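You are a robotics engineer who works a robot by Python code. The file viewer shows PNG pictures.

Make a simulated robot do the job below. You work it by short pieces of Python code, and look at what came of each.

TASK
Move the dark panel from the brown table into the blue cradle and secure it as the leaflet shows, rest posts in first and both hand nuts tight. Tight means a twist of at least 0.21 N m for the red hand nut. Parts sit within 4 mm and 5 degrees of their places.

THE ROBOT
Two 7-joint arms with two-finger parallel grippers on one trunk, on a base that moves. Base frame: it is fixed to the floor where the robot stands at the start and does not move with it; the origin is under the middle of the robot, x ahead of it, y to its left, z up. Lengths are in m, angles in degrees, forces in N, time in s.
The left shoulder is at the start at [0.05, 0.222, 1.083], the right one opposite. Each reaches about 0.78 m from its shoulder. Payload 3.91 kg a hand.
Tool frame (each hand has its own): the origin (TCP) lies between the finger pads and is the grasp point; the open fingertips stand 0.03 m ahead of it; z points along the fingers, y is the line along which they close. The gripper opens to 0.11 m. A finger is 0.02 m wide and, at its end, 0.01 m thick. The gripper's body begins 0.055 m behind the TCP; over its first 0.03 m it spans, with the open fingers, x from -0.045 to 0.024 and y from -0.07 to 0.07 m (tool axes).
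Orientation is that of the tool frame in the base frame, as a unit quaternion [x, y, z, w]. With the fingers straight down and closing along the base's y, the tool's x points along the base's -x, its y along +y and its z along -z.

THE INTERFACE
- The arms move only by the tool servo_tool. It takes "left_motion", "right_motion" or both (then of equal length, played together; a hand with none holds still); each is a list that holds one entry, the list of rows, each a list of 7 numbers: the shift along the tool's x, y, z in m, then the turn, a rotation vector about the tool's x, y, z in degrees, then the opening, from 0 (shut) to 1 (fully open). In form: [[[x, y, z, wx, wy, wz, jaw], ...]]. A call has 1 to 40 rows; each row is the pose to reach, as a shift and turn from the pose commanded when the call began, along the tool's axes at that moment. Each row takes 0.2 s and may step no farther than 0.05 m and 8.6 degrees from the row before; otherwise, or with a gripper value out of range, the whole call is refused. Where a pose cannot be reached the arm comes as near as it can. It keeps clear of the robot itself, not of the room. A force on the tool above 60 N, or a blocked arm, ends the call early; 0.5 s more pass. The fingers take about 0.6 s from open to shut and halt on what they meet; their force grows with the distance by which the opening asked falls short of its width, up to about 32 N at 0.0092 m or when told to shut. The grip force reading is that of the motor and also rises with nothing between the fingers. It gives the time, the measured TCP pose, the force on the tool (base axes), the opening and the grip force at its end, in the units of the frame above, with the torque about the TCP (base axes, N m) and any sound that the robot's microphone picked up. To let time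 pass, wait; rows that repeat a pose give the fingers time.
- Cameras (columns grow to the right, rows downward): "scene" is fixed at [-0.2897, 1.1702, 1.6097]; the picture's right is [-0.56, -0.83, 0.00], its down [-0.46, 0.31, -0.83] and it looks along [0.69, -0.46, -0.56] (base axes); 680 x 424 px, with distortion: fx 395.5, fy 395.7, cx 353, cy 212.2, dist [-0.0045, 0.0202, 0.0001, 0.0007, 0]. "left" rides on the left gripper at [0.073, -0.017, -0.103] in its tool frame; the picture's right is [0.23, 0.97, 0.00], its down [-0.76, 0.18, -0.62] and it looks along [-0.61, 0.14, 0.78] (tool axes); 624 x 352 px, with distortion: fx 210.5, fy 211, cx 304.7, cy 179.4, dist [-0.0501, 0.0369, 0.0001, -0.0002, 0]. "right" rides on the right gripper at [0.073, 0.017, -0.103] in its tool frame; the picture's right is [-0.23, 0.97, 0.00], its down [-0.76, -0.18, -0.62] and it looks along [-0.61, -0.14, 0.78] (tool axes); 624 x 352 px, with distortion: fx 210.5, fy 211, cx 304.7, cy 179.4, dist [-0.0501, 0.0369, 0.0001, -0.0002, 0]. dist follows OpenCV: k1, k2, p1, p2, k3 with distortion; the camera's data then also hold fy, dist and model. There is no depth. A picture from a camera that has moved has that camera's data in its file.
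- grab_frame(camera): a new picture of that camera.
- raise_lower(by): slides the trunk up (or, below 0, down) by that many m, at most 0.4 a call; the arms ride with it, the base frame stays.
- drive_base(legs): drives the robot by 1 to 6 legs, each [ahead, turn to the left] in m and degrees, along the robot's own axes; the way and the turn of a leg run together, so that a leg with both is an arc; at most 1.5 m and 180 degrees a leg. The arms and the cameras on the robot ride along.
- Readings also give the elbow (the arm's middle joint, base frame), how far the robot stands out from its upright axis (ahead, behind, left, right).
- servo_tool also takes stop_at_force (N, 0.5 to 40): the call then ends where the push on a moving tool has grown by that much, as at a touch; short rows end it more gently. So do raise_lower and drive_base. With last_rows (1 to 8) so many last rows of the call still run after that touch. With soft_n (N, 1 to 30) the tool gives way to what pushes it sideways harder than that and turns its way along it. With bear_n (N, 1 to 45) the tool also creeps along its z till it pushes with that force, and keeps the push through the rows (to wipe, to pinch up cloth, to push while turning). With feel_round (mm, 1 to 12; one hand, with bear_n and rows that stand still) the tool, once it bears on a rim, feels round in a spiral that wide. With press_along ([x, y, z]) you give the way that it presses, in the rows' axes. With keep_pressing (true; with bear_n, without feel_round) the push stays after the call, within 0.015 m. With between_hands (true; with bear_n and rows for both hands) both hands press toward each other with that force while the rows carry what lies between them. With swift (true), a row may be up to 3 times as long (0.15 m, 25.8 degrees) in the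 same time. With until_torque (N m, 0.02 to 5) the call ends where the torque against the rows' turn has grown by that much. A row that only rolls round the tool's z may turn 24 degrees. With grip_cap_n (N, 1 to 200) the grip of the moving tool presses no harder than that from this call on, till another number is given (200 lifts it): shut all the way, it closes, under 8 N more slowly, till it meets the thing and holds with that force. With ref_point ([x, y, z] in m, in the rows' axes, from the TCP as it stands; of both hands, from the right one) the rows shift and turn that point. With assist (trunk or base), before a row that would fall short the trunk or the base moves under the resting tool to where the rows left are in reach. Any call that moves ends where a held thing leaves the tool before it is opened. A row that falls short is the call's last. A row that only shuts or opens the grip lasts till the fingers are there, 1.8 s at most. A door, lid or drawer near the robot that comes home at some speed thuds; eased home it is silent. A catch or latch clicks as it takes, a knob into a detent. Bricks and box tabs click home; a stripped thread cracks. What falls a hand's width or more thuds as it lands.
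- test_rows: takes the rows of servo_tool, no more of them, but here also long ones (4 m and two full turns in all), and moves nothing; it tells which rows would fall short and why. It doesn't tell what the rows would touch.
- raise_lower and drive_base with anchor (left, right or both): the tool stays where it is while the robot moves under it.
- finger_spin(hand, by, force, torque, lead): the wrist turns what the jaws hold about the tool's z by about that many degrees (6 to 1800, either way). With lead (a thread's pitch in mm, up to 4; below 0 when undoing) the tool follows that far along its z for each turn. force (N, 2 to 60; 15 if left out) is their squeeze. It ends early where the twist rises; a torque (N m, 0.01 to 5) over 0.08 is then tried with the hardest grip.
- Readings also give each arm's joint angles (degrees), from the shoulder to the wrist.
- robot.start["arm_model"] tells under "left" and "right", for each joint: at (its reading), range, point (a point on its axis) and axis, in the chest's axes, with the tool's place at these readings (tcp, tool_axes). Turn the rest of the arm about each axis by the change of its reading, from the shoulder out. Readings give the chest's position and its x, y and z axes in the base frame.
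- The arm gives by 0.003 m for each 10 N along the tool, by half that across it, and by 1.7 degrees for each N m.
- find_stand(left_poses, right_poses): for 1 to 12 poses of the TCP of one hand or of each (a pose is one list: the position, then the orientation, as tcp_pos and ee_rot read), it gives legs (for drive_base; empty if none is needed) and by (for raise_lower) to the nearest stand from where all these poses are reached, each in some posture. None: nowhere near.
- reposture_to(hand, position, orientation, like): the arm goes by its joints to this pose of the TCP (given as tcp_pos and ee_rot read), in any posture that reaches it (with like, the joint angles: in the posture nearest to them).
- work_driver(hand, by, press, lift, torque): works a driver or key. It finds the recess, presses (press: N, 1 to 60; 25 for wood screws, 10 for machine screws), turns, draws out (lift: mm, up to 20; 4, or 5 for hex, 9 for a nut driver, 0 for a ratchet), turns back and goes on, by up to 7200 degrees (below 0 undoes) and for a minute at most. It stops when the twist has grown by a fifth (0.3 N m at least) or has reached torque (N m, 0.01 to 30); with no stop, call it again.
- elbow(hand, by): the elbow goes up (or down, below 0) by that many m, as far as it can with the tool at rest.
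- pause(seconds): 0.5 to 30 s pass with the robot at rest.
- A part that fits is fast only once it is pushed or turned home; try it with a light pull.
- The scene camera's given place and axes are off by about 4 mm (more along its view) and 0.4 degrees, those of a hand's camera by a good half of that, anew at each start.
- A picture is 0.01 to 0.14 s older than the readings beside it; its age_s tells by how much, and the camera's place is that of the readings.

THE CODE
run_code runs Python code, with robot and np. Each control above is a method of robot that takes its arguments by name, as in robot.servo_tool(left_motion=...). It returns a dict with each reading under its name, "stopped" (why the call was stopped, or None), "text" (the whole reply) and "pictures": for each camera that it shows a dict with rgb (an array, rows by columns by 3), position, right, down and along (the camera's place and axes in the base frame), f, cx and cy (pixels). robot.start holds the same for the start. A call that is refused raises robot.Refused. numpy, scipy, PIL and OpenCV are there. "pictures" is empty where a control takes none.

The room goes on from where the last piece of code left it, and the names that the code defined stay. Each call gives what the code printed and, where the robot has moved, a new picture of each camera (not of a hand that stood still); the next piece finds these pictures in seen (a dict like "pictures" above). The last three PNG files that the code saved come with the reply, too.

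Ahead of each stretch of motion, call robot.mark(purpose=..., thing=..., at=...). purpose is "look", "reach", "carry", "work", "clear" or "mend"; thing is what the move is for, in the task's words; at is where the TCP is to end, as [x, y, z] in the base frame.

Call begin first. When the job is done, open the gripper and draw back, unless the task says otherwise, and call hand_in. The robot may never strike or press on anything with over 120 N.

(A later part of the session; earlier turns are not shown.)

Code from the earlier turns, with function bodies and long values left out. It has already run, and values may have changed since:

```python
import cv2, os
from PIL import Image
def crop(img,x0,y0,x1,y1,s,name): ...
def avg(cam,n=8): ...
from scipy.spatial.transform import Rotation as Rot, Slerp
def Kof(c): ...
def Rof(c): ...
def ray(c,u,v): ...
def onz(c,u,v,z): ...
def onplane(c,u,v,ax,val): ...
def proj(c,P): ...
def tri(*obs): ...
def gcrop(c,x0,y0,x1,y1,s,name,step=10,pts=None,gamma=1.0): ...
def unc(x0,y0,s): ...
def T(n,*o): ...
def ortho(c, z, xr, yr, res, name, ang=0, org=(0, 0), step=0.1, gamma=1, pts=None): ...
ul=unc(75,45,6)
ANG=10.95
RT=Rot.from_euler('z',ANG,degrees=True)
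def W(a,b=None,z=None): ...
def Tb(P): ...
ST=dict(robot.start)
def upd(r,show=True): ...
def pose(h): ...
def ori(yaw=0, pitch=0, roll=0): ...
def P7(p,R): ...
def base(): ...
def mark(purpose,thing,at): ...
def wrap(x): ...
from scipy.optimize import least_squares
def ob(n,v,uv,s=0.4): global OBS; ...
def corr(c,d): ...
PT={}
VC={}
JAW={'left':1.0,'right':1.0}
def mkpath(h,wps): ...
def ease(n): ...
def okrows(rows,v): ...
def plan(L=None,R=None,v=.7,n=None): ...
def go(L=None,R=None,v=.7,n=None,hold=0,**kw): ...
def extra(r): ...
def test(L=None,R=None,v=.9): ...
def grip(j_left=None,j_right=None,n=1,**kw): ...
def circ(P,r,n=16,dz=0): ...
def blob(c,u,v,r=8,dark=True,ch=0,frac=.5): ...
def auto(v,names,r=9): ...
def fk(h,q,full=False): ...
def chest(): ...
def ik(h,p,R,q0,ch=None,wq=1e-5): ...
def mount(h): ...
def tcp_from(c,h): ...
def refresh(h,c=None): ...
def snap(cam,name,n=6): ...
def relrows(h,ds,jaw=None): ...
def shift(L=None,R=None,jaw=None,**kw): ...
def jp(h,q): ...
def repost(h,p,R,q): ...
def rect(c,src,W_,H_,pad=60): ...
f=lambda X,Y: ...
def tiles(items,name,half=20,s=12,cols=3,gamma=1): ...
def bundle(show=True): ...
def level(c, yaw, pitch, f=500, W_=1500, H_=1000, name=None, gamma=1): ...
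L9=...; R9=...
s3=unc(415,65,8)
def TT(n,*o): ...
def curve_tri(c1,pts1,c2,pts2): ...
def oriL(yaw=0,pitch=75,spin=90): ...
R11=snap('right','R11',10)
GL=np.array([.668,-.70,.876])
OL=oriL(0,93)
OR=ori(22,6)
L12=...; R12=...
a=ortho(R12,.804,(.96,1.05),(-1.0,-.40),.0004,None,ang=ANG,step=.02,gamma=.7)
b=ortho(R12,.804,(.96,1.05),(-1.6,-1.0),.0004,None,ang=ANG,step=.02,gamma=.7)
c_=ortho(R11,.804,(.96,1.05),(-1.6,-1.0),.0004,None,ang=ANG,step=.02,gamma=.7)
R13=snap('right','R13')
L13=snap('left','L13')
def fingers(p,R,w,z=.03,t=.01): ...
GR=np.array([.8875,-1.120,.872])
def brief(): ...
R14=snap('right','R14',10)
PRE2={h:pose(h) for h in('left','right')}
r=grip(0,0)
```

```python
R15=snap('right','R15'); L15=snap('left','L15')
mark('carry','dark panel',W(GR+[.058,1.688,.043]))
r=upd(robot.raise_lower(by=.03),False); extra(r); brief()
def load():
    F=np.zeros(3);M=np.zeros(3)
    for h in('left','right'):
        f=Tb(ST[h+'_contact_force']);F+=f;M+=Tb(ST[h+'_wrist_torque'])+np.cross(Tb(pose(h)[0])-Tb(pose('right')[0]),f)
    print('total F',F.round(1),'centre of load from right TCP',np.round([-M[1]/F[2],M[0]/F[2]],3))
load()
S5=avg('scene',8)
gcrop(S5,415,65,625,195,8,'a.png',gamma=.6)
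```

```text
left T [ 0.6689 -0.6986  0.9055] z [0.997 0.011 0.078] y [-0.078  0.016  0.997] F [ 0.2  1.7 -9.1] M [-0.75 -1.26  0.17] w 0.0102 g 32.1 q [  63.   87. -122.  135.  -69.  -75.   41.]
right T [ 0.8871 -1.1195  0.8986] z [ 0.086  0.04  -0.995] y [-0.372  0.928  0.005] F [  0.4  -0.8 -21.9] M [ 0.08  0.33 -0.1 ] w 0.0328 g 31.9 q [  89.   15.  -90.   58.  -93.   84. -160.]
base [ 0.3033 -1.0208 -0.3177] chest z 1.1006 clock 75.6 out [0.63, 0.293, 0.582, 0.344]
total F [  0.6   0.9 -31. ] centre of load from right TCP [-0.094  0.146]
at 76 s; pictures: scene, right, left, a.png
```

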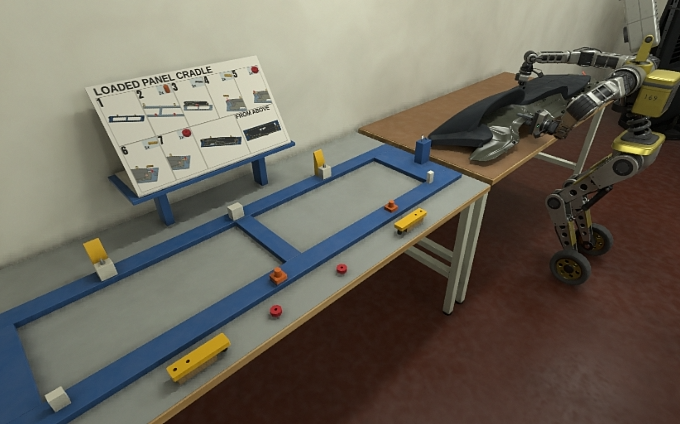

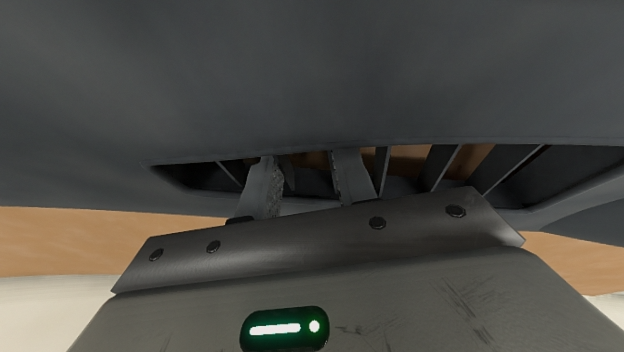

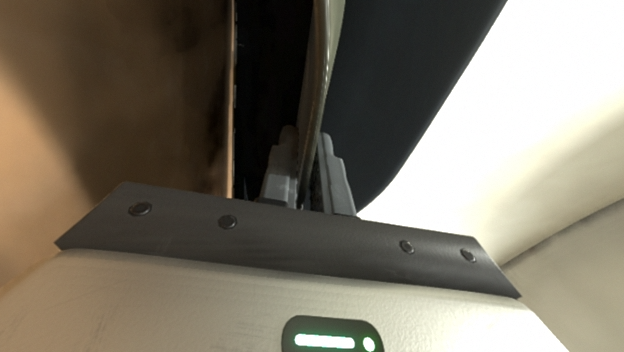

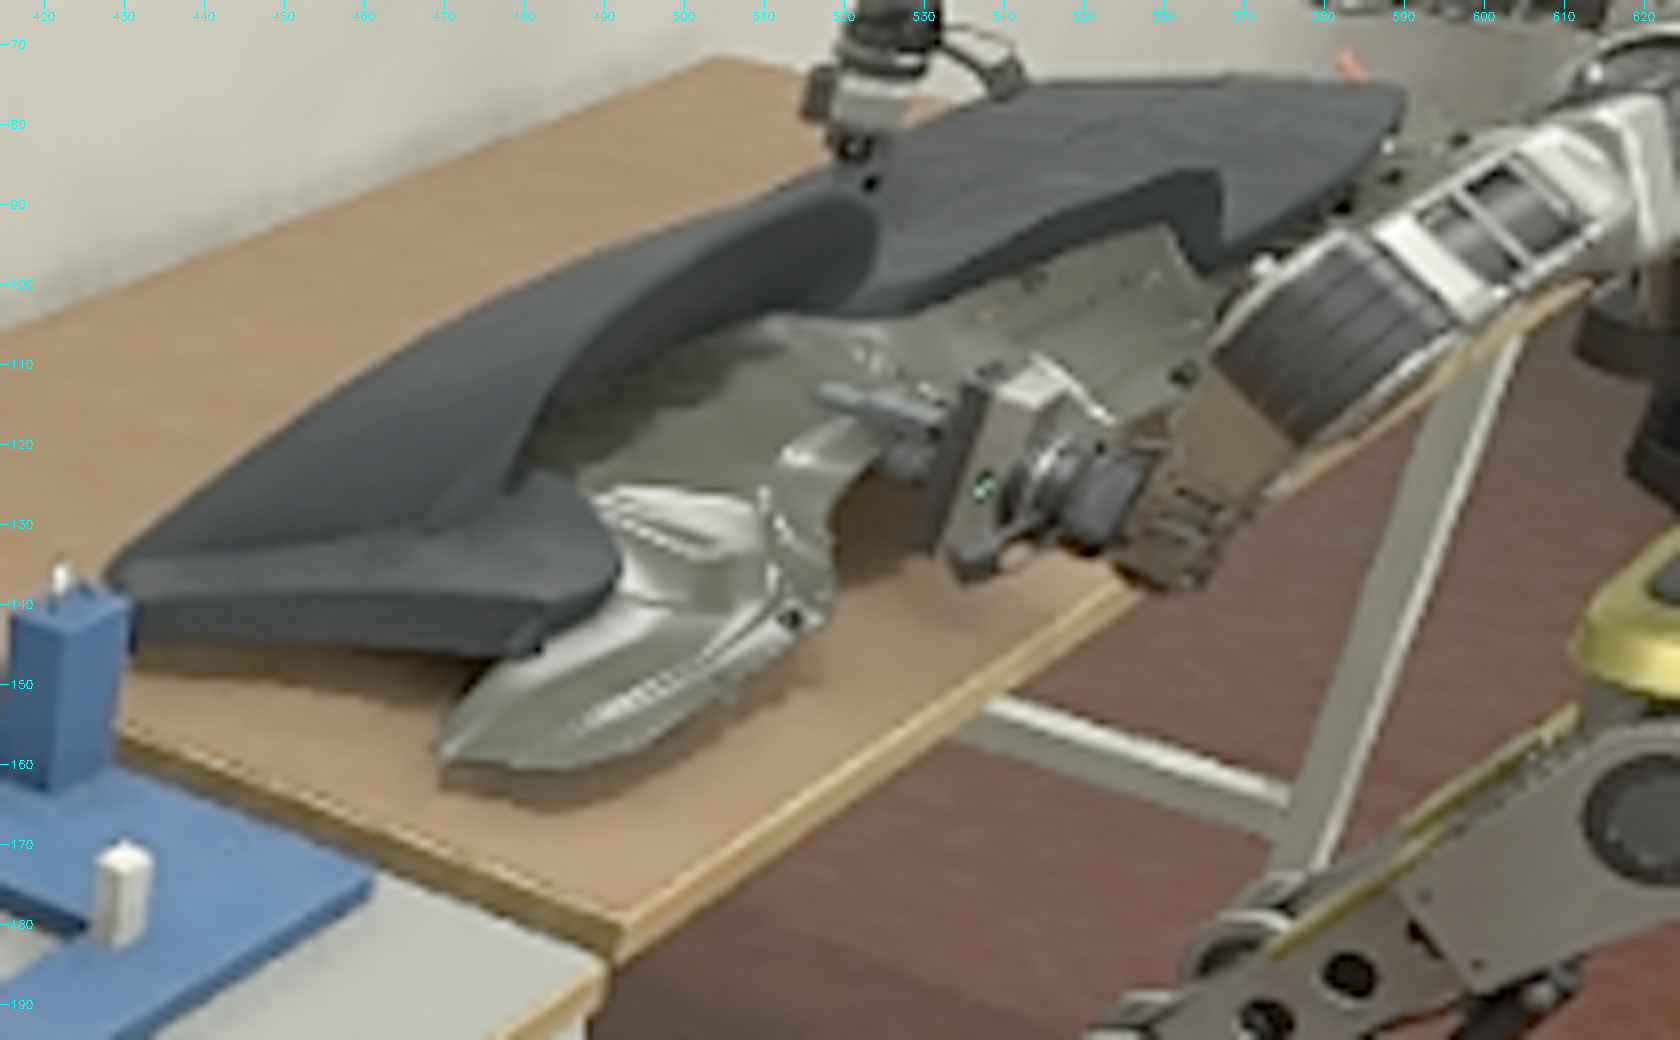

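```python
r=upd(robot.raise_lower(by=.13),False); extra(r); brief(); load()
S6=avg('scene',8); R16=snap('right','R16'); L16=snap('left','L16')
gcrop(S6,415,35,635,175,7,'a.png',gamma=.6)
im=np.vstack([R14['rgb'][120:240],R16['rgb'][120:240]])
Image.fromarray((255*(cv2.resize(im,None,fx=3,fy=3,interpolation=cv2.INTER_CUBIC)/255.)**.55).astype(np.uint8)).save('b.png')
TT('ledge L',(VC['L6'],f(709,322)),(VC['S'],ul(350,940)))
TT('ledge R',(VC['L6'],f(1645,552)),(VC['S'],ul(1321,588)))
TT('board L',(VC['L6'],f(743,322)),(VC['S'],ul(385,915)))
TT('board 6',(VC['L6'],f(819,174)),(VC['S'],ul(298,633)))
TT('board pic1',(VC['L6'],f(893,105)),(VC['S'],ul(310,443)))
```

```text
left T [ 0.6705 -0.6974  1.0346] z [0.999 0.009 0.038] y [-0.038 -0.001  0.999] F [  1.8  -0.8 -11. ] M [-0.72  0.05  0.74] w 0.0096 g 32.3 q [  68.   88. -127.  136.  -67.  -72.   39.]
right T [ 0.8867 -1.1177  1.0271] z [ 0.09   0.028 -0.996] y [-0.37   0.929 -0.007] F [ -1.1   0.4 -22.1] M [-0.29  0.06 -0.16] w 0.0328 g 32.1 q [  89.   15.  -90.   58.  -93.   84. -159.]
base [ 0.3035 -1.0192 -0.3177] chest z 1.2283 clock 77.7 out [0.629, 0.293, 0.583, 0.343]
total F [  0.6  -0.3 -33.1] centre of load from right TCP [-0.068  0.17 ]
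ledge L [1.1231 0.9544 0.9648] [0.2 0.2]
ledge R [1.1155 0.3431 0.9641] [0.1 0.1]
board L [1.135  0.9322 0.9662] [1.6 1.6]
board 6 [1.2042 0.9113 1.0914] [0.4 0.4]
board pic1 [1.2494 0.8653 1.1673] [0.6 0.6]
at 78 s; pictures: scene, right, left, a.png, b.png
```

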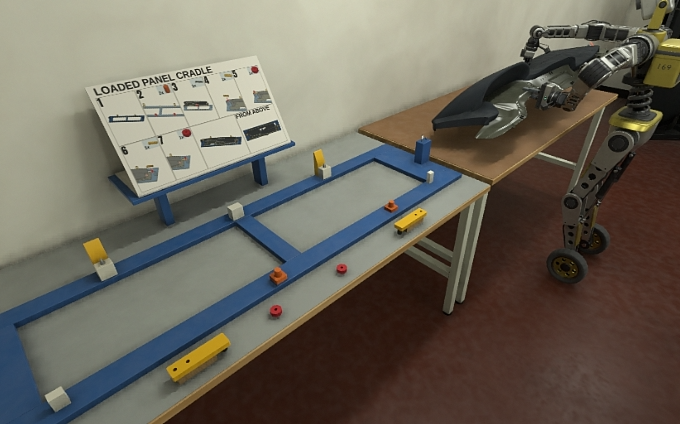

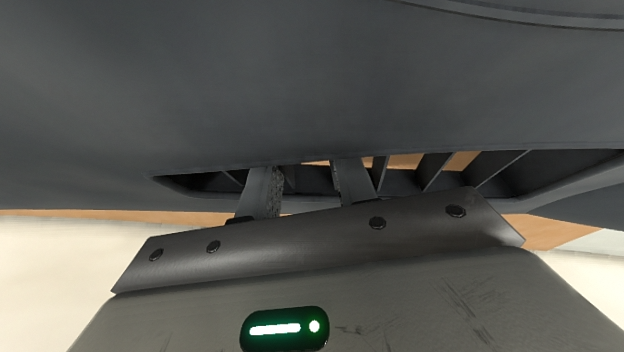

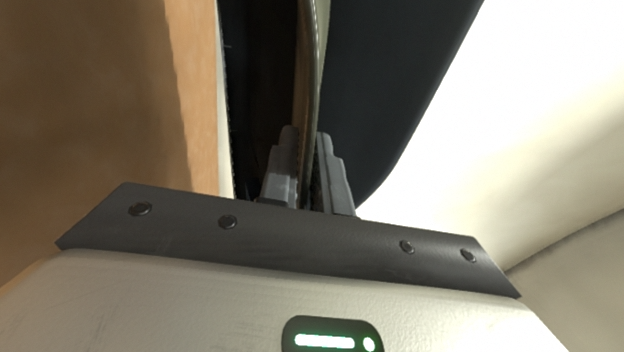

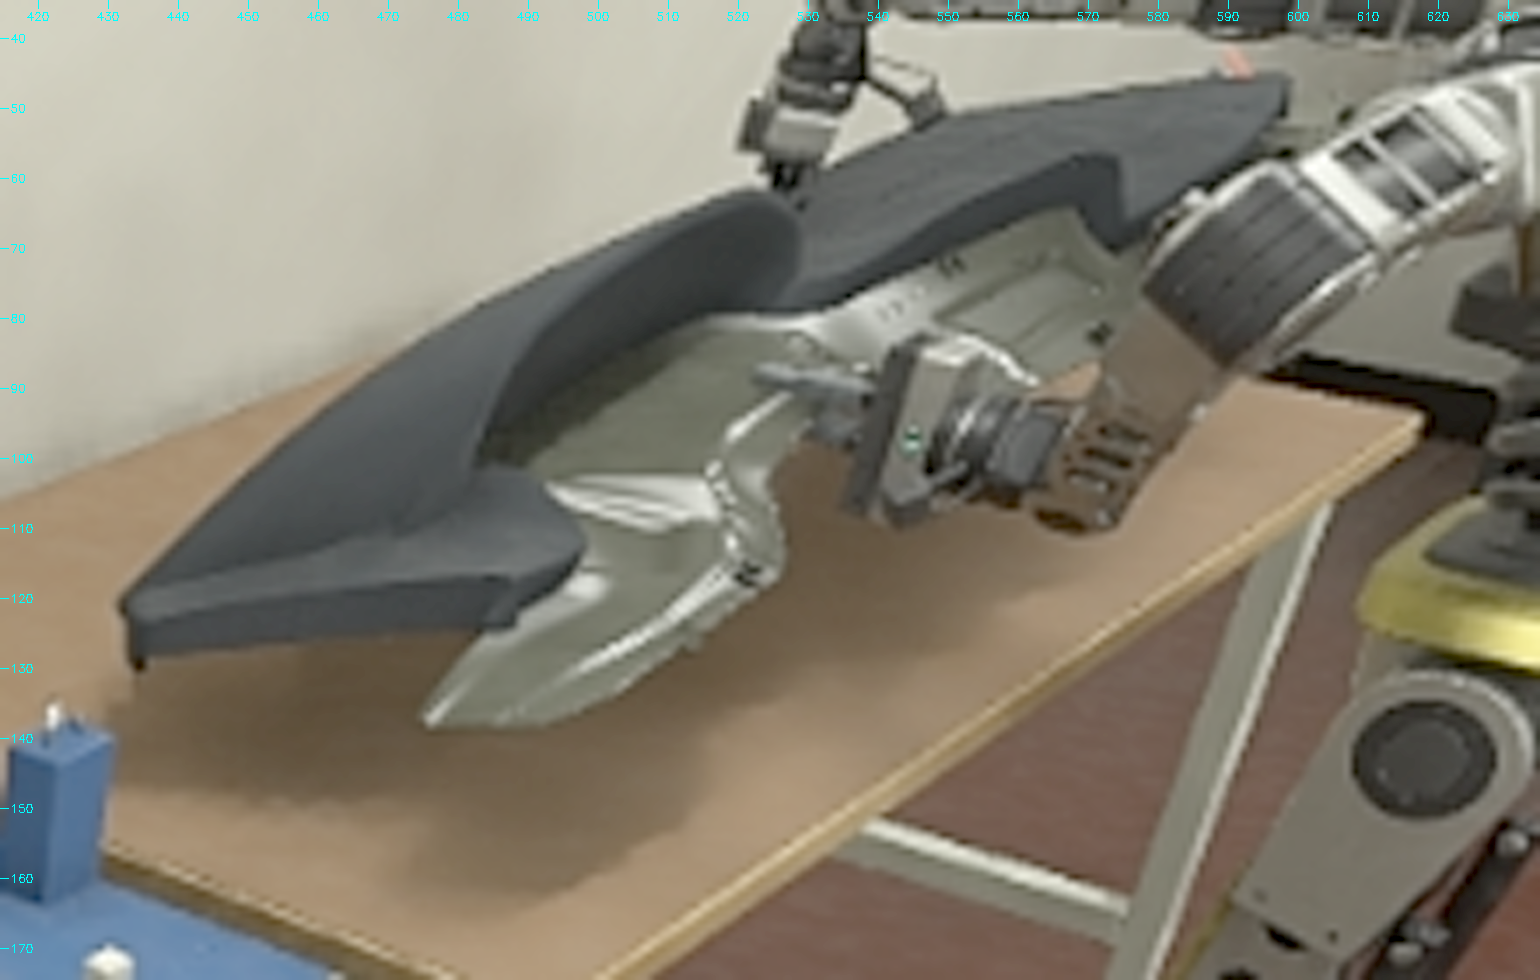

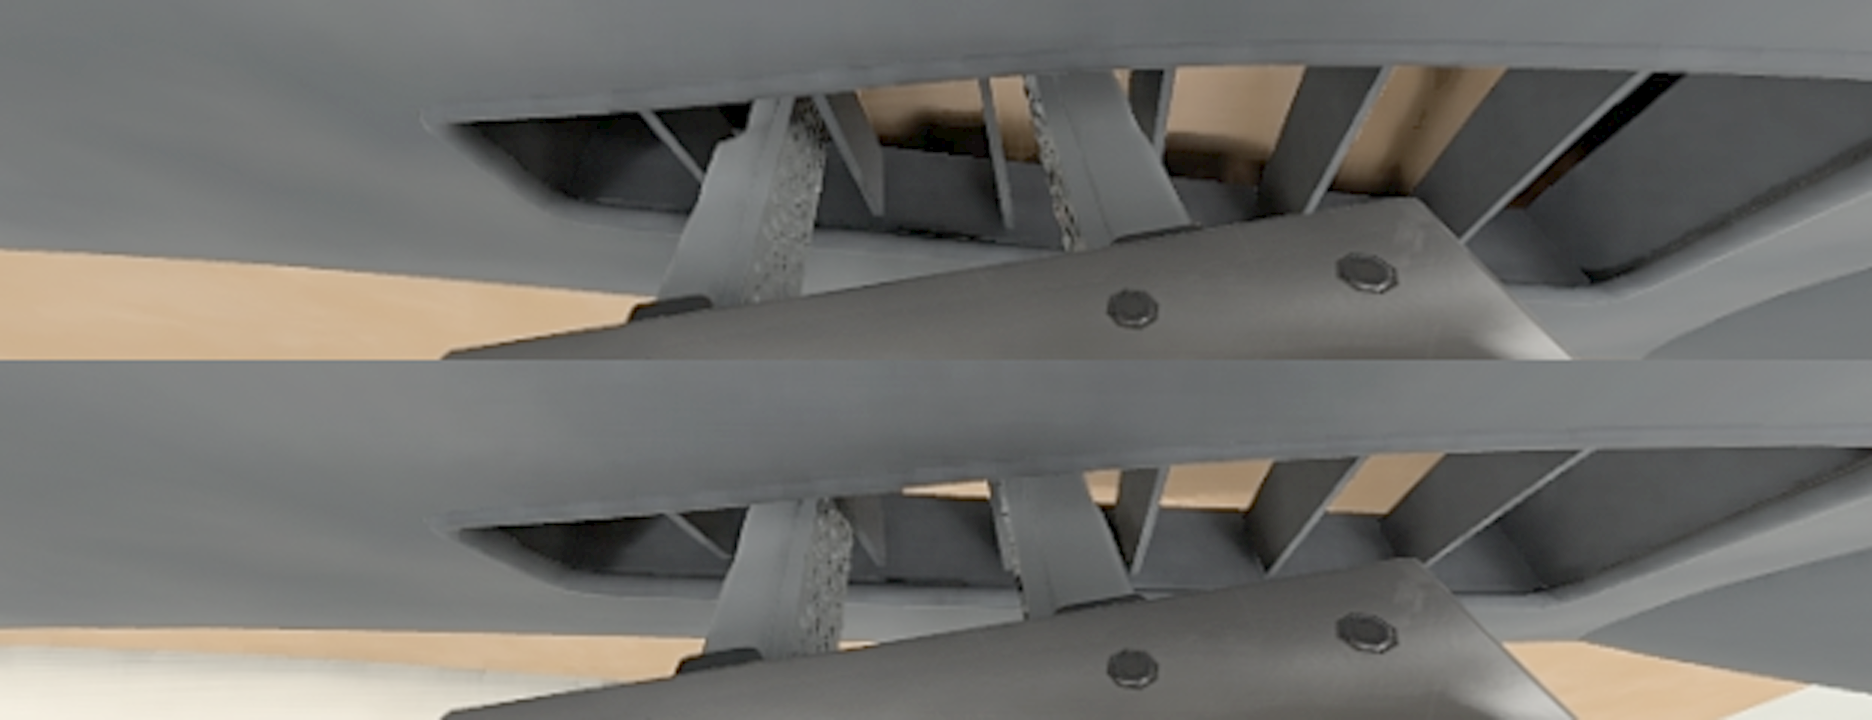

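```python
SS=VC['S']; s6=unc(415,35,7); r3=unc(0,120,3)
def snapray(c,uv,P):
    o,d=ray(c,*uv); return o+d*((np.array(P)-o)@d)
def onT(c,uv,ax,val):
    o,d=ray(c,*uv); o=Tb(o);d=Tb(d); return W(o+d*(val-o[ax])/d[ax])
REF={'tip':PT['Ptip'],'clipL':snapray(SS,s3(776,659),W(.6192,-.5374,.8178)),'clipT':snapray(SS,s3(1025,330),PT['Pclip']),
 'clipM':snapray(SS,s3(1164,436),W(.60,-1.06,.82)),'tag':snapray(SS,s3(1333,132),W(.72,-1.677,.873)),'wing':snapray(SS,s3(505,682),W(.699,-.365,.836)),
 'rear':onT(SS,s3(100,578),1,-.365),'step':onT(SS,s3(1200,232),1,-1.18),
 'rib5':onz(R14,*r3(879,213),.862),'rib4':onz(R14,*r3(1008,228),.862),'rib3':PT['Prib3'],'rib2':PT['Prib2'],'ventRN':onz(R14,*r3(437,123),.872),'ventLF':onz(R14,*r3(1600,285),.865)}
for k,v in REF.items(): print(k,Tb(v))
GLr,GRr=PRE2['left'][0],PRE2['right'][0]
def fitpose(obs,sg=.002,x0=None):
    pr,pl=pose('right')[0],pose('left')[0]
    def tf(x,P): return Rot.from_rotvec(W(x[3:])).apply(np.array(P)-GRr)+pr+W(x[:3])
    def f(x):
        r=[(proj(c,tf(x,REF[n]))[0]-uv)/s for n,c,uv,s in obs]
        if sg: r+=[(tf(x,GRr)-pr)/(sg*1.5),(tf(x,GLr+[0,0,.003])-pl)/sg]
        return np.concatenate(r)
    s=least_squares(f,np.zeros(6) if x0 is None else x0,x_scale=1e-3)
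    print('shift',s.x[:3],'rot deg',np.degrees(s.x[3:]).round(2),'res',{o[0]:(s.fun[2*i:2*i+2]*o[3]).round(1).tolist() for i,o in enumerate(obs)},s.fun[-6:].round(1))
    return (lambda P: tf(s.x,P)),s.x
obs=[(n,SS,s6(*uv),.5) for n,uv in[('tip',(424,720)),('clipL',(748,575)),('clipT',(950,265)),('clipM',(1101,335)),('tag',(1237,62)),('wing',(507,625)),('rear',(118,606)),('step',(1110,153))]]
obs+=[(n,R16,r3(*uv),2) for n,uv in[('rib5',(877,203)),('rib4',(1007,208)),('rib3',(1135,213)),('rib2',(1270,216)),('ventRN',(440,168)),('ventLF',(1545,233))]]
tf,x=fitpose(obs)
SLOT=W(1.0,-1.440,.80); HOLE=W(1.002,-.591,.80)
print(Tb(tf(SLOT)),Tb(tf(HOLE)),Tb(tf(W(1.016,-.445,.8))),Tb(tf(REF['tip'])))
```

```text
tip [ 0.7009 -0.2837  0.8093]
clipL [ 0.6199 -0.5379  0.8195]
clipT [ 0.6933 -1.0113  0.8825]
clipM [ 0.6015 -1.0594  0.8195]
tag [ 0.727  -1.6753  0.8737]
wing [ 0.7    -0.3645  0.8359]
rear [ 0.9781 -0.365   0.8139]
step [ 0.6541 -1.18    0.9199]
rib5 [ 0.9153 -1.1237  0.862 ]
rib4 [ 0.9167 -1.0907  0.862 ]
rib3 [ 0.9171 -1.0556  0.8618]
rib2 [ 0.9172 -1.0131  0.8609]
ventRN [ 0.8901 -1.2114  0.872 ]
ventLF [ 0.9161 -0.9156  0.865 ]
shift [ 0.0027  0.0011 -0.0001] rot deg [-4.71  8.45  0.47] res {'tip': [0.3, -0.6], 'clipL': [0.2, -0.1], 'clipT': [0.4, -0.1], 'clipM': [0.1, 0.4], 'tag': [-0.4, -0.0], 'wing': [-1.7, 0.5], 'rear': [0.9, 0.4], 'step': [-0.4, -0.1], 'rib5': [1.4, 0.9], 'rib4': [-0.1, 1.3], 'rib3': [-1.8, 0.7], 'rib2': [-1.7, -0.1], 'ventRN': [-0.8, -2.2], 'ventLF': [3.5, -0.4]} [ 0.8  0.5 -0.  -0.1 -0.6 -0.1]
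[ 0.9968 -1.4434  0.9664] [ 0.9867 -0.5973  0.8971] [ 0.9984 -0.4518  0.8832] [ 0.6858 -0.291   0.9256]
at 78 s; pictures: none, as the robot has not moved
```

```python
def rigid(d,rot=(0,0,0),ctr=None,n=6,dry=False,**kw):
    # shift d and turn rot (deg), both in the table frame, about ctr (base frame)
    ctr=pose('right')[0] if ctr is None else ctr; rows={}
    for h in('left','right'):
        p,R=pose(h); rr=[]
        for t in ease(n):
            Q=Rot.from_rotvec(W(np.array(rot,float))*t,degrees=True); pn=ctr+Q.apply(p-ctr)+W(np.array(d,float))*t
            rr.append(list(map(float,np.r_[R.inv().apply(pn-p),np.degrees((R.inv()*Q*R).as_rotvec()),JAW[h]])))
        rows[h+'_motion']=[rr]
    t=robot.test_rows(**rows)['text']; print(t)
    if dry or 'every row' not in t: return
    r=upd(robot.servo_tool(**rows,**kw),False); extra(r); brief(); load(); return r
r=rigid([0,0,.055],-np.degrees(x[3:]),n=8)
S7=avg('scene',8); R17=snap('right','R17'); L17=snap('left','L17')
gcrop(S7,415,25,635,165,7,'a.png',gamma=.6)
im=np.vstack([R16['rgb'][120:240],R17['rgb'][120:240]])
Image.fromarray((255*(cv2.resize(im,None,fx=3,fy=3,interpolation=cv2.INTER_CUBIC)/255.)**.55).astype(np.uint8)).save('b.png')
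```

```text
every row is in reach
>> left joints allow a turn about the tool's z of: [200.0, -130.0]
>> right joints allow a turn about the tool's z of: [330.0, -10.0]
left T [ 0.6679 -0.6975  1.0926] z [ 0.981 -0.011  0.191] y [-0.192 -0.079  0.978] F [  0.4   2.5 -10.4] M [-0.83  0.17  0.6 ] w 0.0098 g 32.5 q [  70.   94. -122.  140.  -72.  -70.   36.]
right T [ 0.886  -1.1193  1.086 ] z [ 0.235  0.105 -0.966] y [-0.366  0.931  0.012] F [ -0.7  -1.4 -21.6] M [-0.34 -0.04  0.04] w 0.0328 g 31.7 q [  94.   22.  -88.   71.  -94.   81. -153.]
base [ 0.3035 -1.0193 -0.3177] chest z 1.2284 clock 80.6 out [0.618, 0.293, 0.585, 0.38]
total F [ -0.3   1.1 -32. ] centre of load from right TCP [-0.067  0.174]
at 81 s; pictures: scene, right, left, a.png, b.png
```

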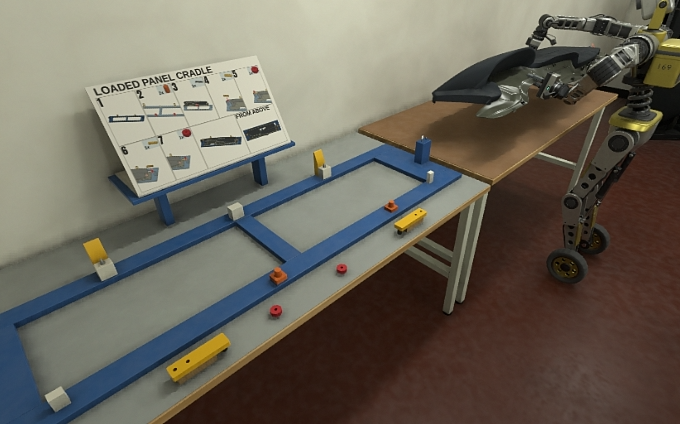

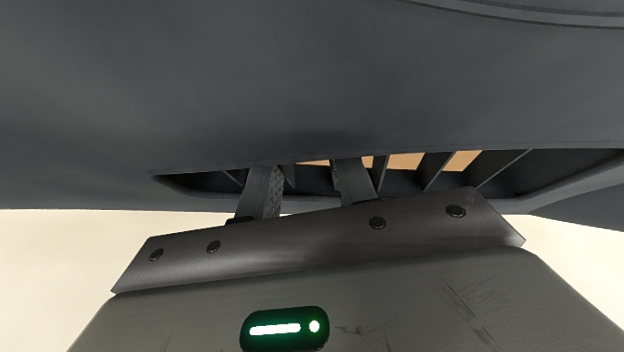

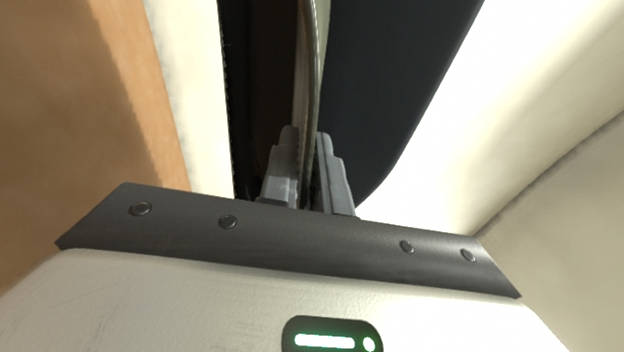

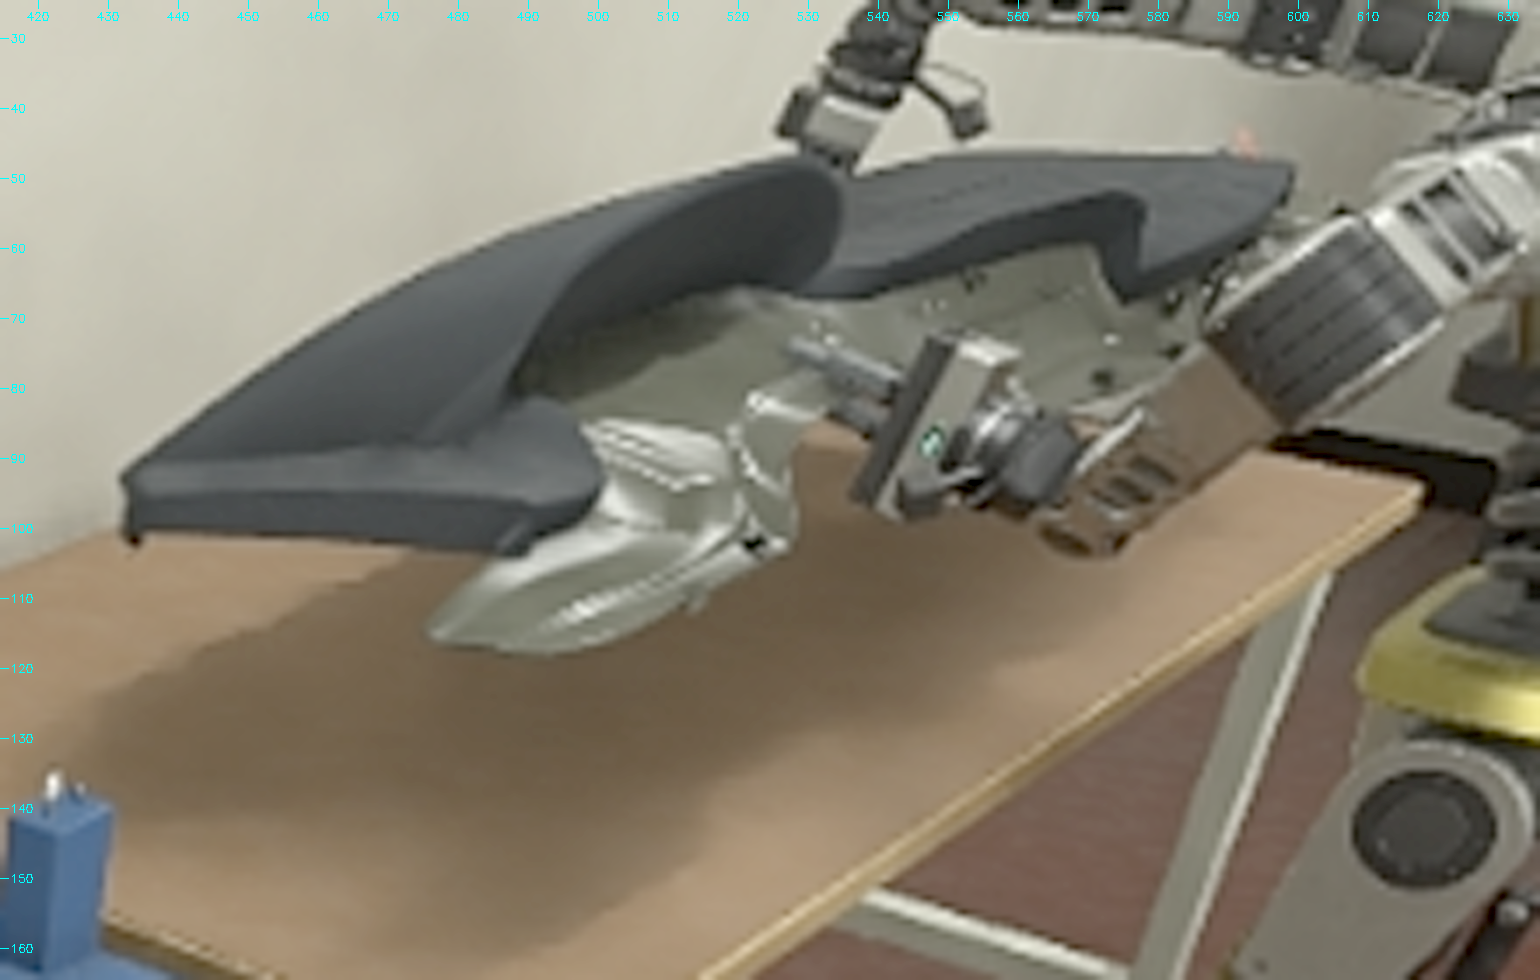

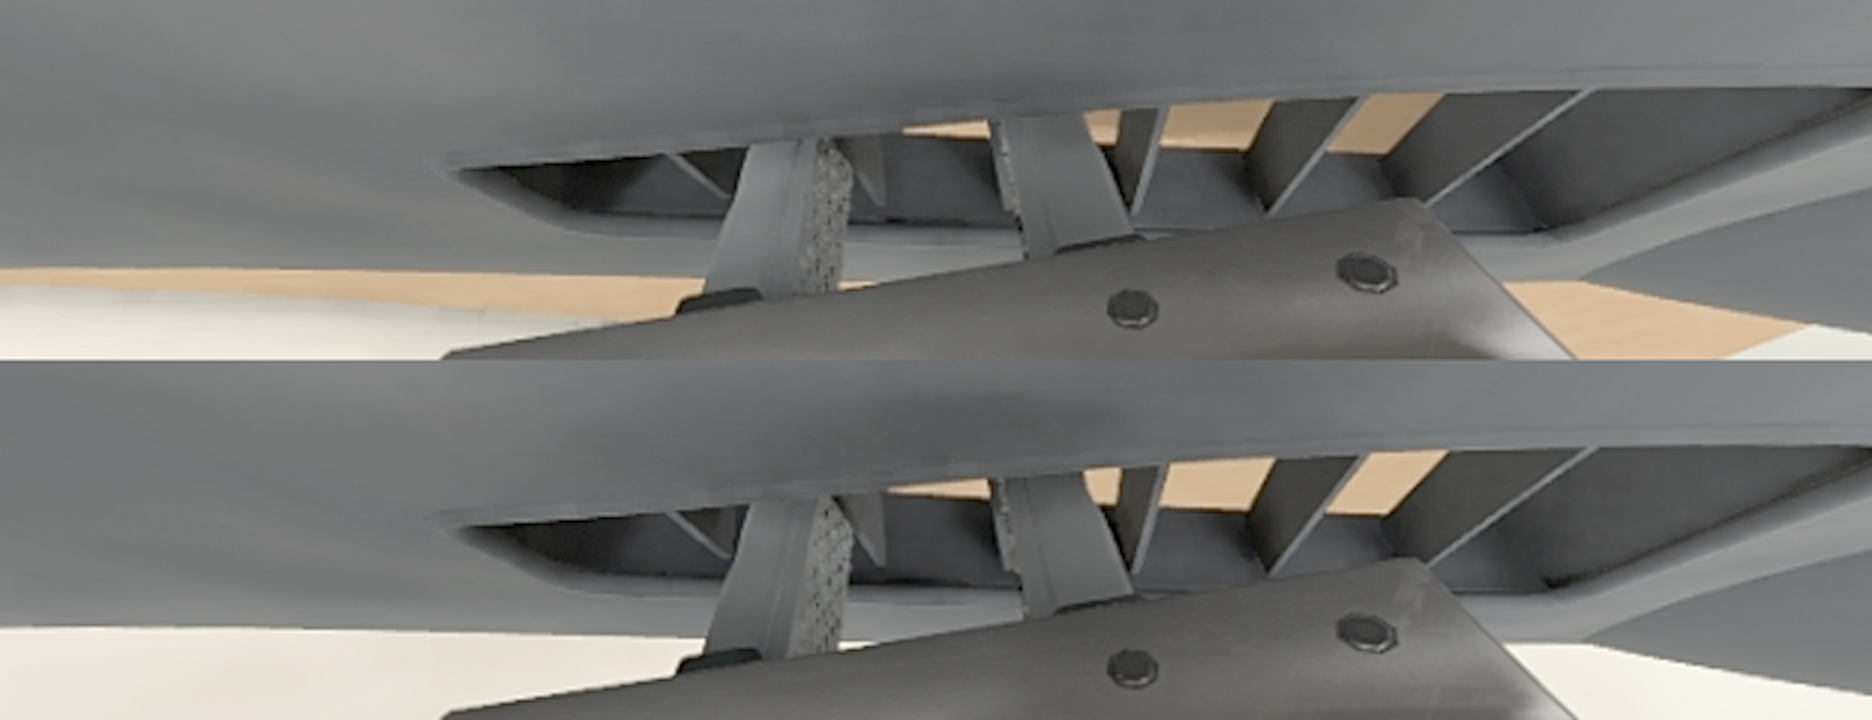

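```python
s7=unc(415,25,7)
obs=[(n,SS,s7(*uv),.5) for n,uv in[('tip',(428,633)),('clipL',(755,543)),('clipT',(973,280)),('clipM',(1103,378)),('tag',(1246,143)),('wing',(518,553)),('rear',(120,481)),('step',(1134,197))]]
obs+=[(n,R17,r3(*uv),2) for n,uv in[('rib5',(879,204)),('rib4',(1008,209)),('rib3',(1136,214)),('rib2',(1272,217)),('ventRN',(438,166)),('ventLF',(1550,234))]]
tf,x=fitpose(obs)
print(Tb(tf(SLOT)),Tb(tf(HOLE)),Tb(tf(W(1.016,-.445,.8))),Tb(tf(REF['tip'])))
HOLD={h:pose(h) for h in('left','right')}; XH=x.copy()
mark('carry','dark panel',W(GR+[.058,1.688,.043]))
r=upd(robot.drive_base(legs=[[-.09,-88.5]]),False); extra(r); brief(); load()
```

```text
shift [0.0026 0.0008 0.0004] rot deg [-0.09 -0.29  0.3 ] res {'tip': [0.2, -0.4], 'clipL': [0.4, 0.1], 'clipT': [0.4, -0.0], 'clipM': [0.1, 0.2], 'tag': [-0.5, 0.1], 'wing': [-1.4, 0.1], 'rear': [0.4, 0.7], 'step': [0.2, -0.2], 'rib5': [0.7, 0.8], 'rib4': [-0.4, 1.3], 'rib3': [-1.9, 0.8], 'rib2': [-1.8, 0.0], 'ventRN': [0.0, -1.8], 'ventLF': [3.7, 0.0]} [ 0.8  0.4  0.1  0.2 -0.6 -0.2]
[ 1.0045 -1.44    1.0163] [ 1.0021 -0.591   1.0149] [ 1.0153 -0.445   1.0147] [ 0.6994 -0.2853  1.0222]
left T [ 0.5817 -1.3189  1.0922] z [ 0.03  -0.982  0.186] y [-0.073  0.184  0.98 ] F [  2.3   1.2 -11.4] M [-0.14  0.65  0.36] w 0.0094 g 32.6 q [  70.   95. -122.  140.  -72.  -70.   36.]
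right T [ 0.1697 -1.5538  1.0869] z [ 0.114 -0.223 -0.968] y [0.914 0.405 0.014] F [ -2.4  -0.3 -22.2] M [ 0.19  0.35 -0.06] w 0.0328 g 32.8 q [  94.   22.  -88.   70.  -94.   81. -153.]
base [  0.2436  -0.9692 -87.7712] chest z 1.2282 clock 84.8 out [0.618, 0.293, 0.585, 0.379]
total F [ -0.1   0.8 -33.6] centre of load from right TCP [0.17  0.078]
at 85 s; pictures: scene, right, left
```

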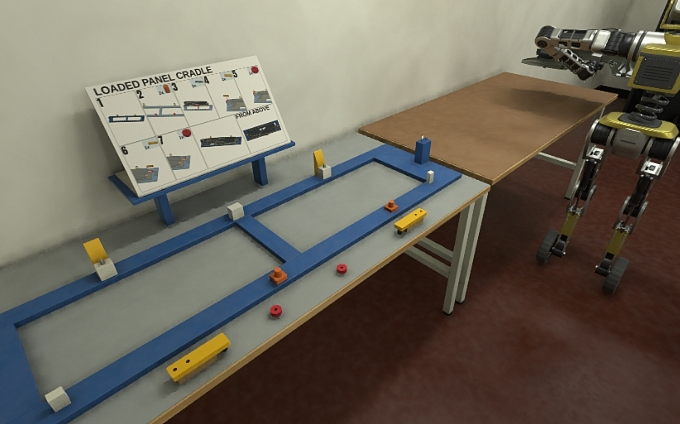

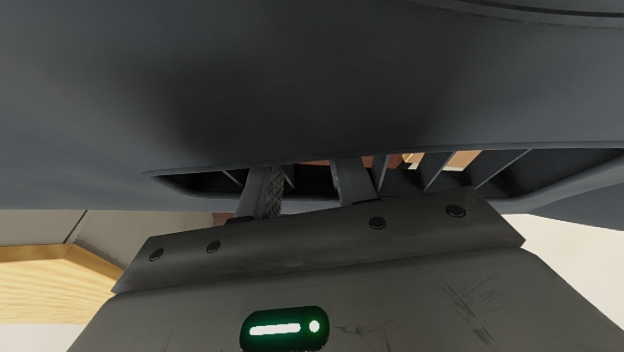

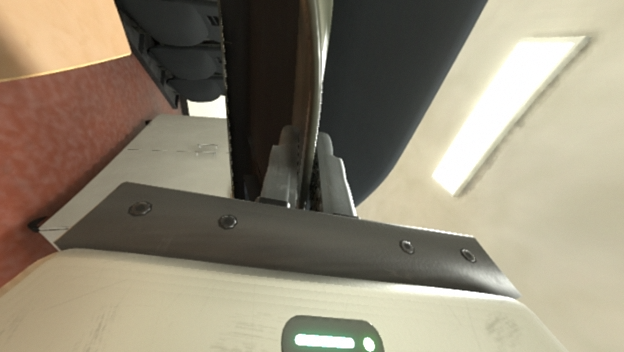

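```python
r=upd(robot.drive_base(legs=[[-1.40,-1.0]]),False); extra(r); brief(); load()
```

```text
left T [0.5262 0.0758 1.0931] z [ 0.027 -0.985  0.169] y [-0.049  0.168  0.985] F [ -0.9  -1.8 -12.4] M [-0.27  0.62  0.13] w 0.0091 g 31.6 q [  70.   96. -121.  141.  -71.  -68.   37.]
right T [ 0.1157 -0.1597  1.0834] z [ 0.114 -0.212 -0.971] y [0.911 0.412 0.017] F [  2.1   0.1 -22. ] M [ 0.45  0.14 -0.11] w 0.0328 g 31.6 q [  93.   22.  -87.   70.  -94.   82. -153.]
base [  0.1847   0.4238 -87.4237] chest z 1.2286 clock 91.9 out [0.619, 0.293, 0.585, 0.379]
total F [  1.1  -1.6 -34.4] centre of load from right TCP [0.17  0.079]
at 92 s; pictures: scene, right, left
```

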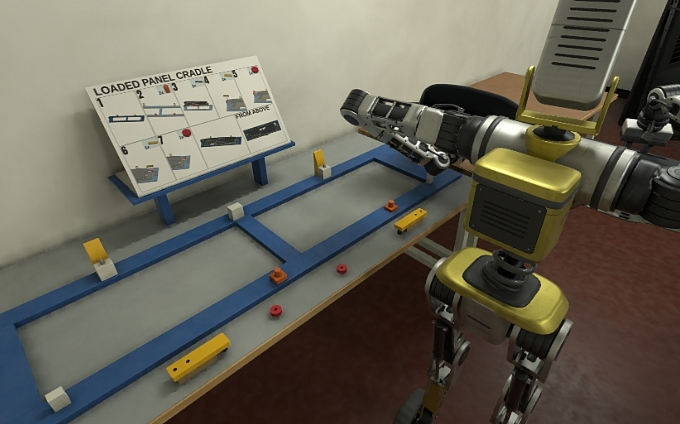

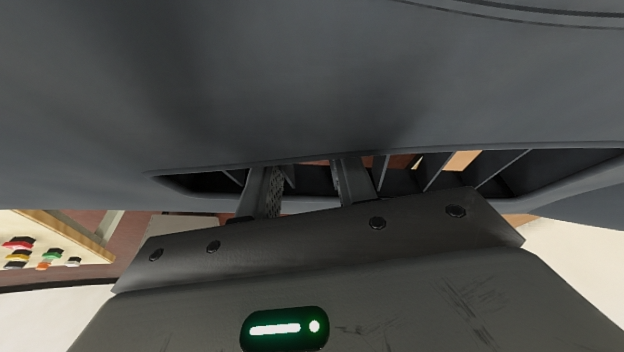

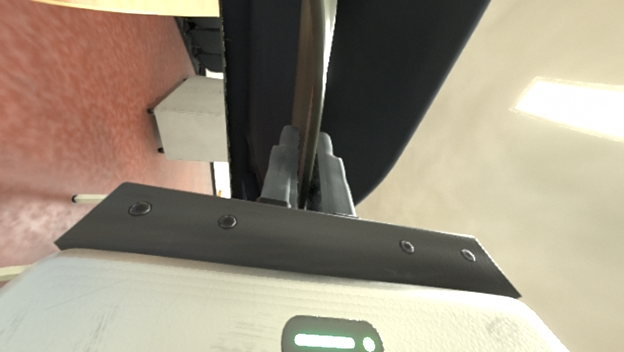

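```python
a0,b0,h0=base()
dh=-.4-h0; Rr=.24
print(b0+Rr*(1-np.cos(np.radians(h0))),a0+Rr*np.sin(np.radians(h0)))
Rr=(.672-b0)/(1-np.cos(np.radians(h0))); print(Rr)
r=upd(robot.drive_base(legs=[[-.04,0],[float(-(.672-b0-.04)/(1-np.cos(np.radians(h0)))*np.radians(dh)),float(dh)]]),False); extra(r); brief(); load()
S8=avg('scene',12); R18=snap('right','R18'); L18=snap('left','L18')
gcrop(S8,0,130,480,424,3,'a.png',gamma=.7,step=20)
```

```text
0.6530501656970719 -0.055086185766021284
0.25984170143455476
>> cut short: leg 2
left T [0.3395 0.9958 1.0944] z [ 0.986 -0.042  0.162] y [-0.164 -0.036  0.986] F [  0.  -1. -12.] M [-0.86 -0.03  0.13] w 0.0091 g 32.0 q [  70.   96. -121.  141.  -71.  -67.   38.]
right T [0.5496 0.5727 1.0823] z [ 0.215  0.097 -0.972] y [-0.35   0.937  0.016] F [ -0.4   1.3 -21.2] M [ 0.17  0.3  -0.14] w 0.0328 g 32.2 q [  93.   22.  -88.   70.  -94.   82. -153.]
base [-0.0296  0.6768 -0.9121] chest z 1.2296 clock 96.6 out [0.618, 0.293, 0.585, 0.379]
total F [ -0.4   0.3 -33.2] centre of load from right TCP [-0.068  0.173]
at 97 s; pictures: scene, right, left, a.png
```

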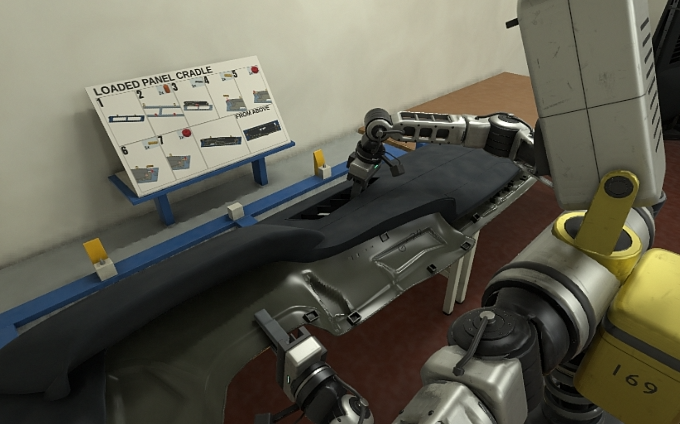

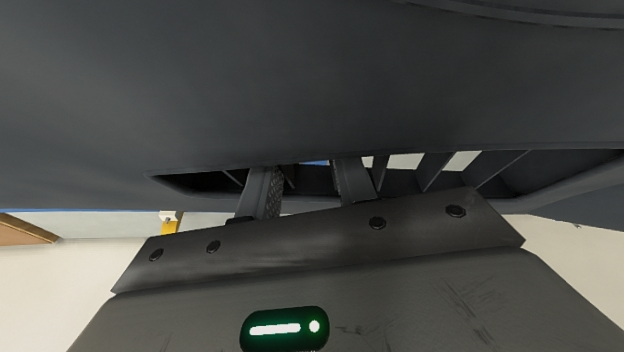

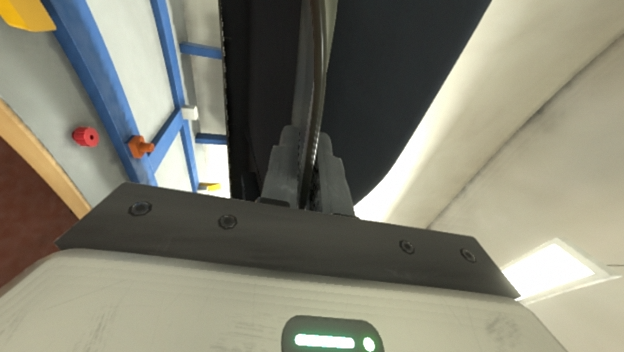

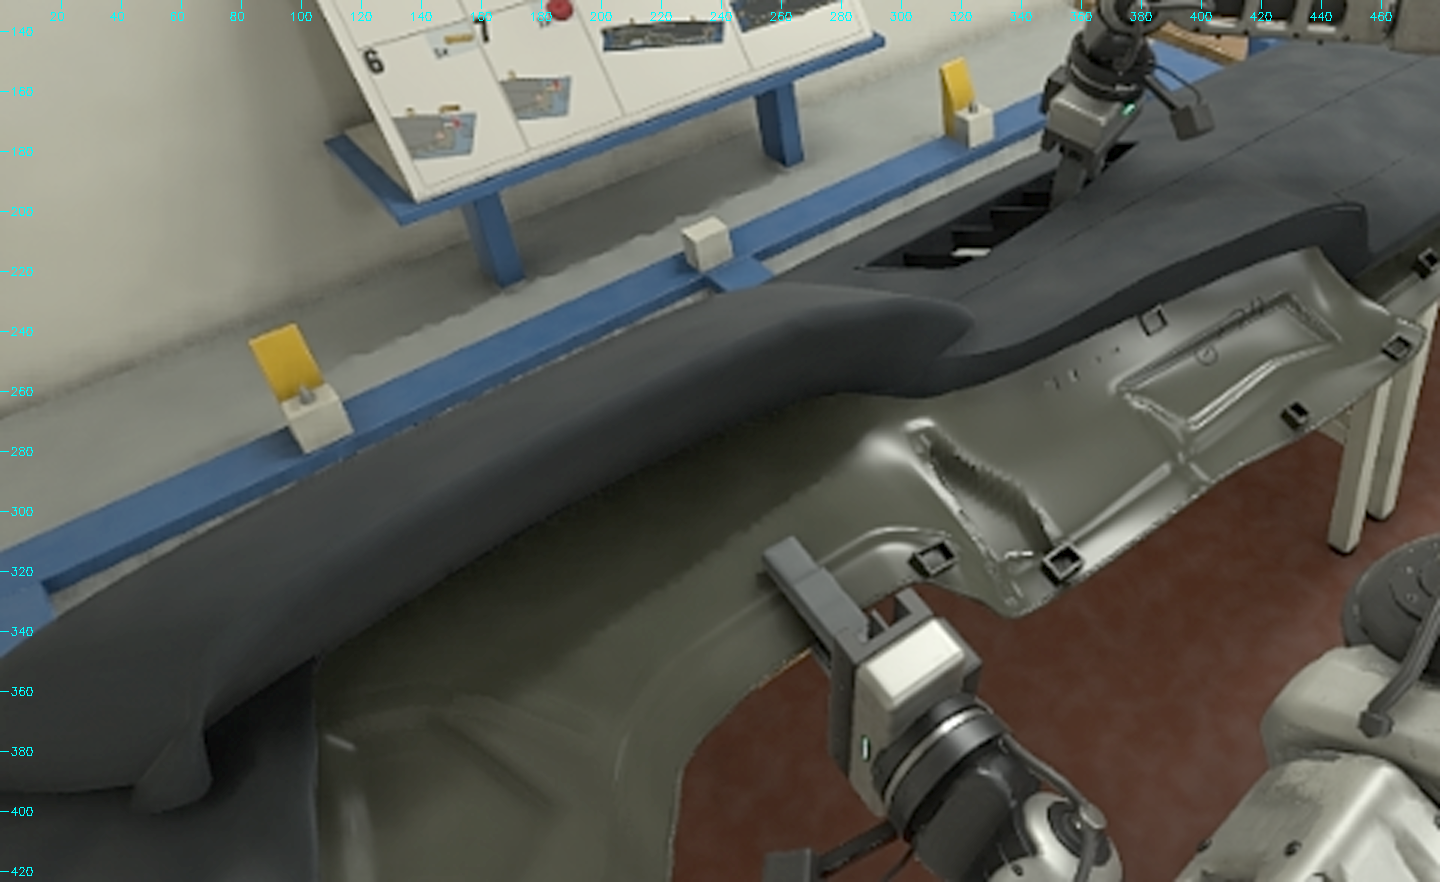

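```python
print(r['stopped']); print(r['text'])
bk=tiles([(L9,217,41),(L9,349,52),(L9,178,10),(L9,50,31),(R9,572,27),(R9,375,33),(L12,95,163),(L12,40,240),(R9,237,77),(R9,178,88),(L9,108,50),(R9,606,20)],'a.png',half=20,s=10,cols=4,gamma=.8)
```

```text
None
clock: 96.6
left_tcp_pos: [0.1442, 1.0422, 1.0944]
left_ee_rot: [0.433, 0.481, 0.588, 0.485]
left_contact_force: [0.2, -1.0, -12.0]
left_wrist_torque: [-0.84, -0.19, 0.13]
left_gripper_width: 0.0091
left_grip_force: 32.0
left_joint angles: [69.6, 96.3, -120.8, 140.6, -71.3, -66.7, 38.1]
left_elbow: [-0.22, 1.1761, 1.2245]
right_tcp_pos: [0.4308, 0.6667, 1.0823]
right_ee_rot: [-0.268, 0.956, 0.04, 0.112]
right_contact_force: [-0.6, 1.2, -21.2]
right_wrist_torque: [0.11, 0.33, -0.14]
right_gripper_width: 0.0328
right_grip_force: 32.2
right_joint angles: [93.2, 22.1, -87.5, 69.9, -93.8, 81.7, -153.2]
right_elbow: [0.221, 0.4068, 1.2482]
trunk travel left (down, up): [-0.471, 0.011]
robot x, y, heading: [-0.1553, 0.6582, 9.8]
stands out: [0.618, 0.293, 0.585, 0.379]
chest position: [-0.1576, 0.6589, 1.2296]
chest axes: [[0.9847, 0.1743, -0.0031], [-0.1743, 0.9847, -0.0003], [0.0029, 0.0008, 1.0]]
cut short: leg 2
at 97 s; pictures: a.png
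```

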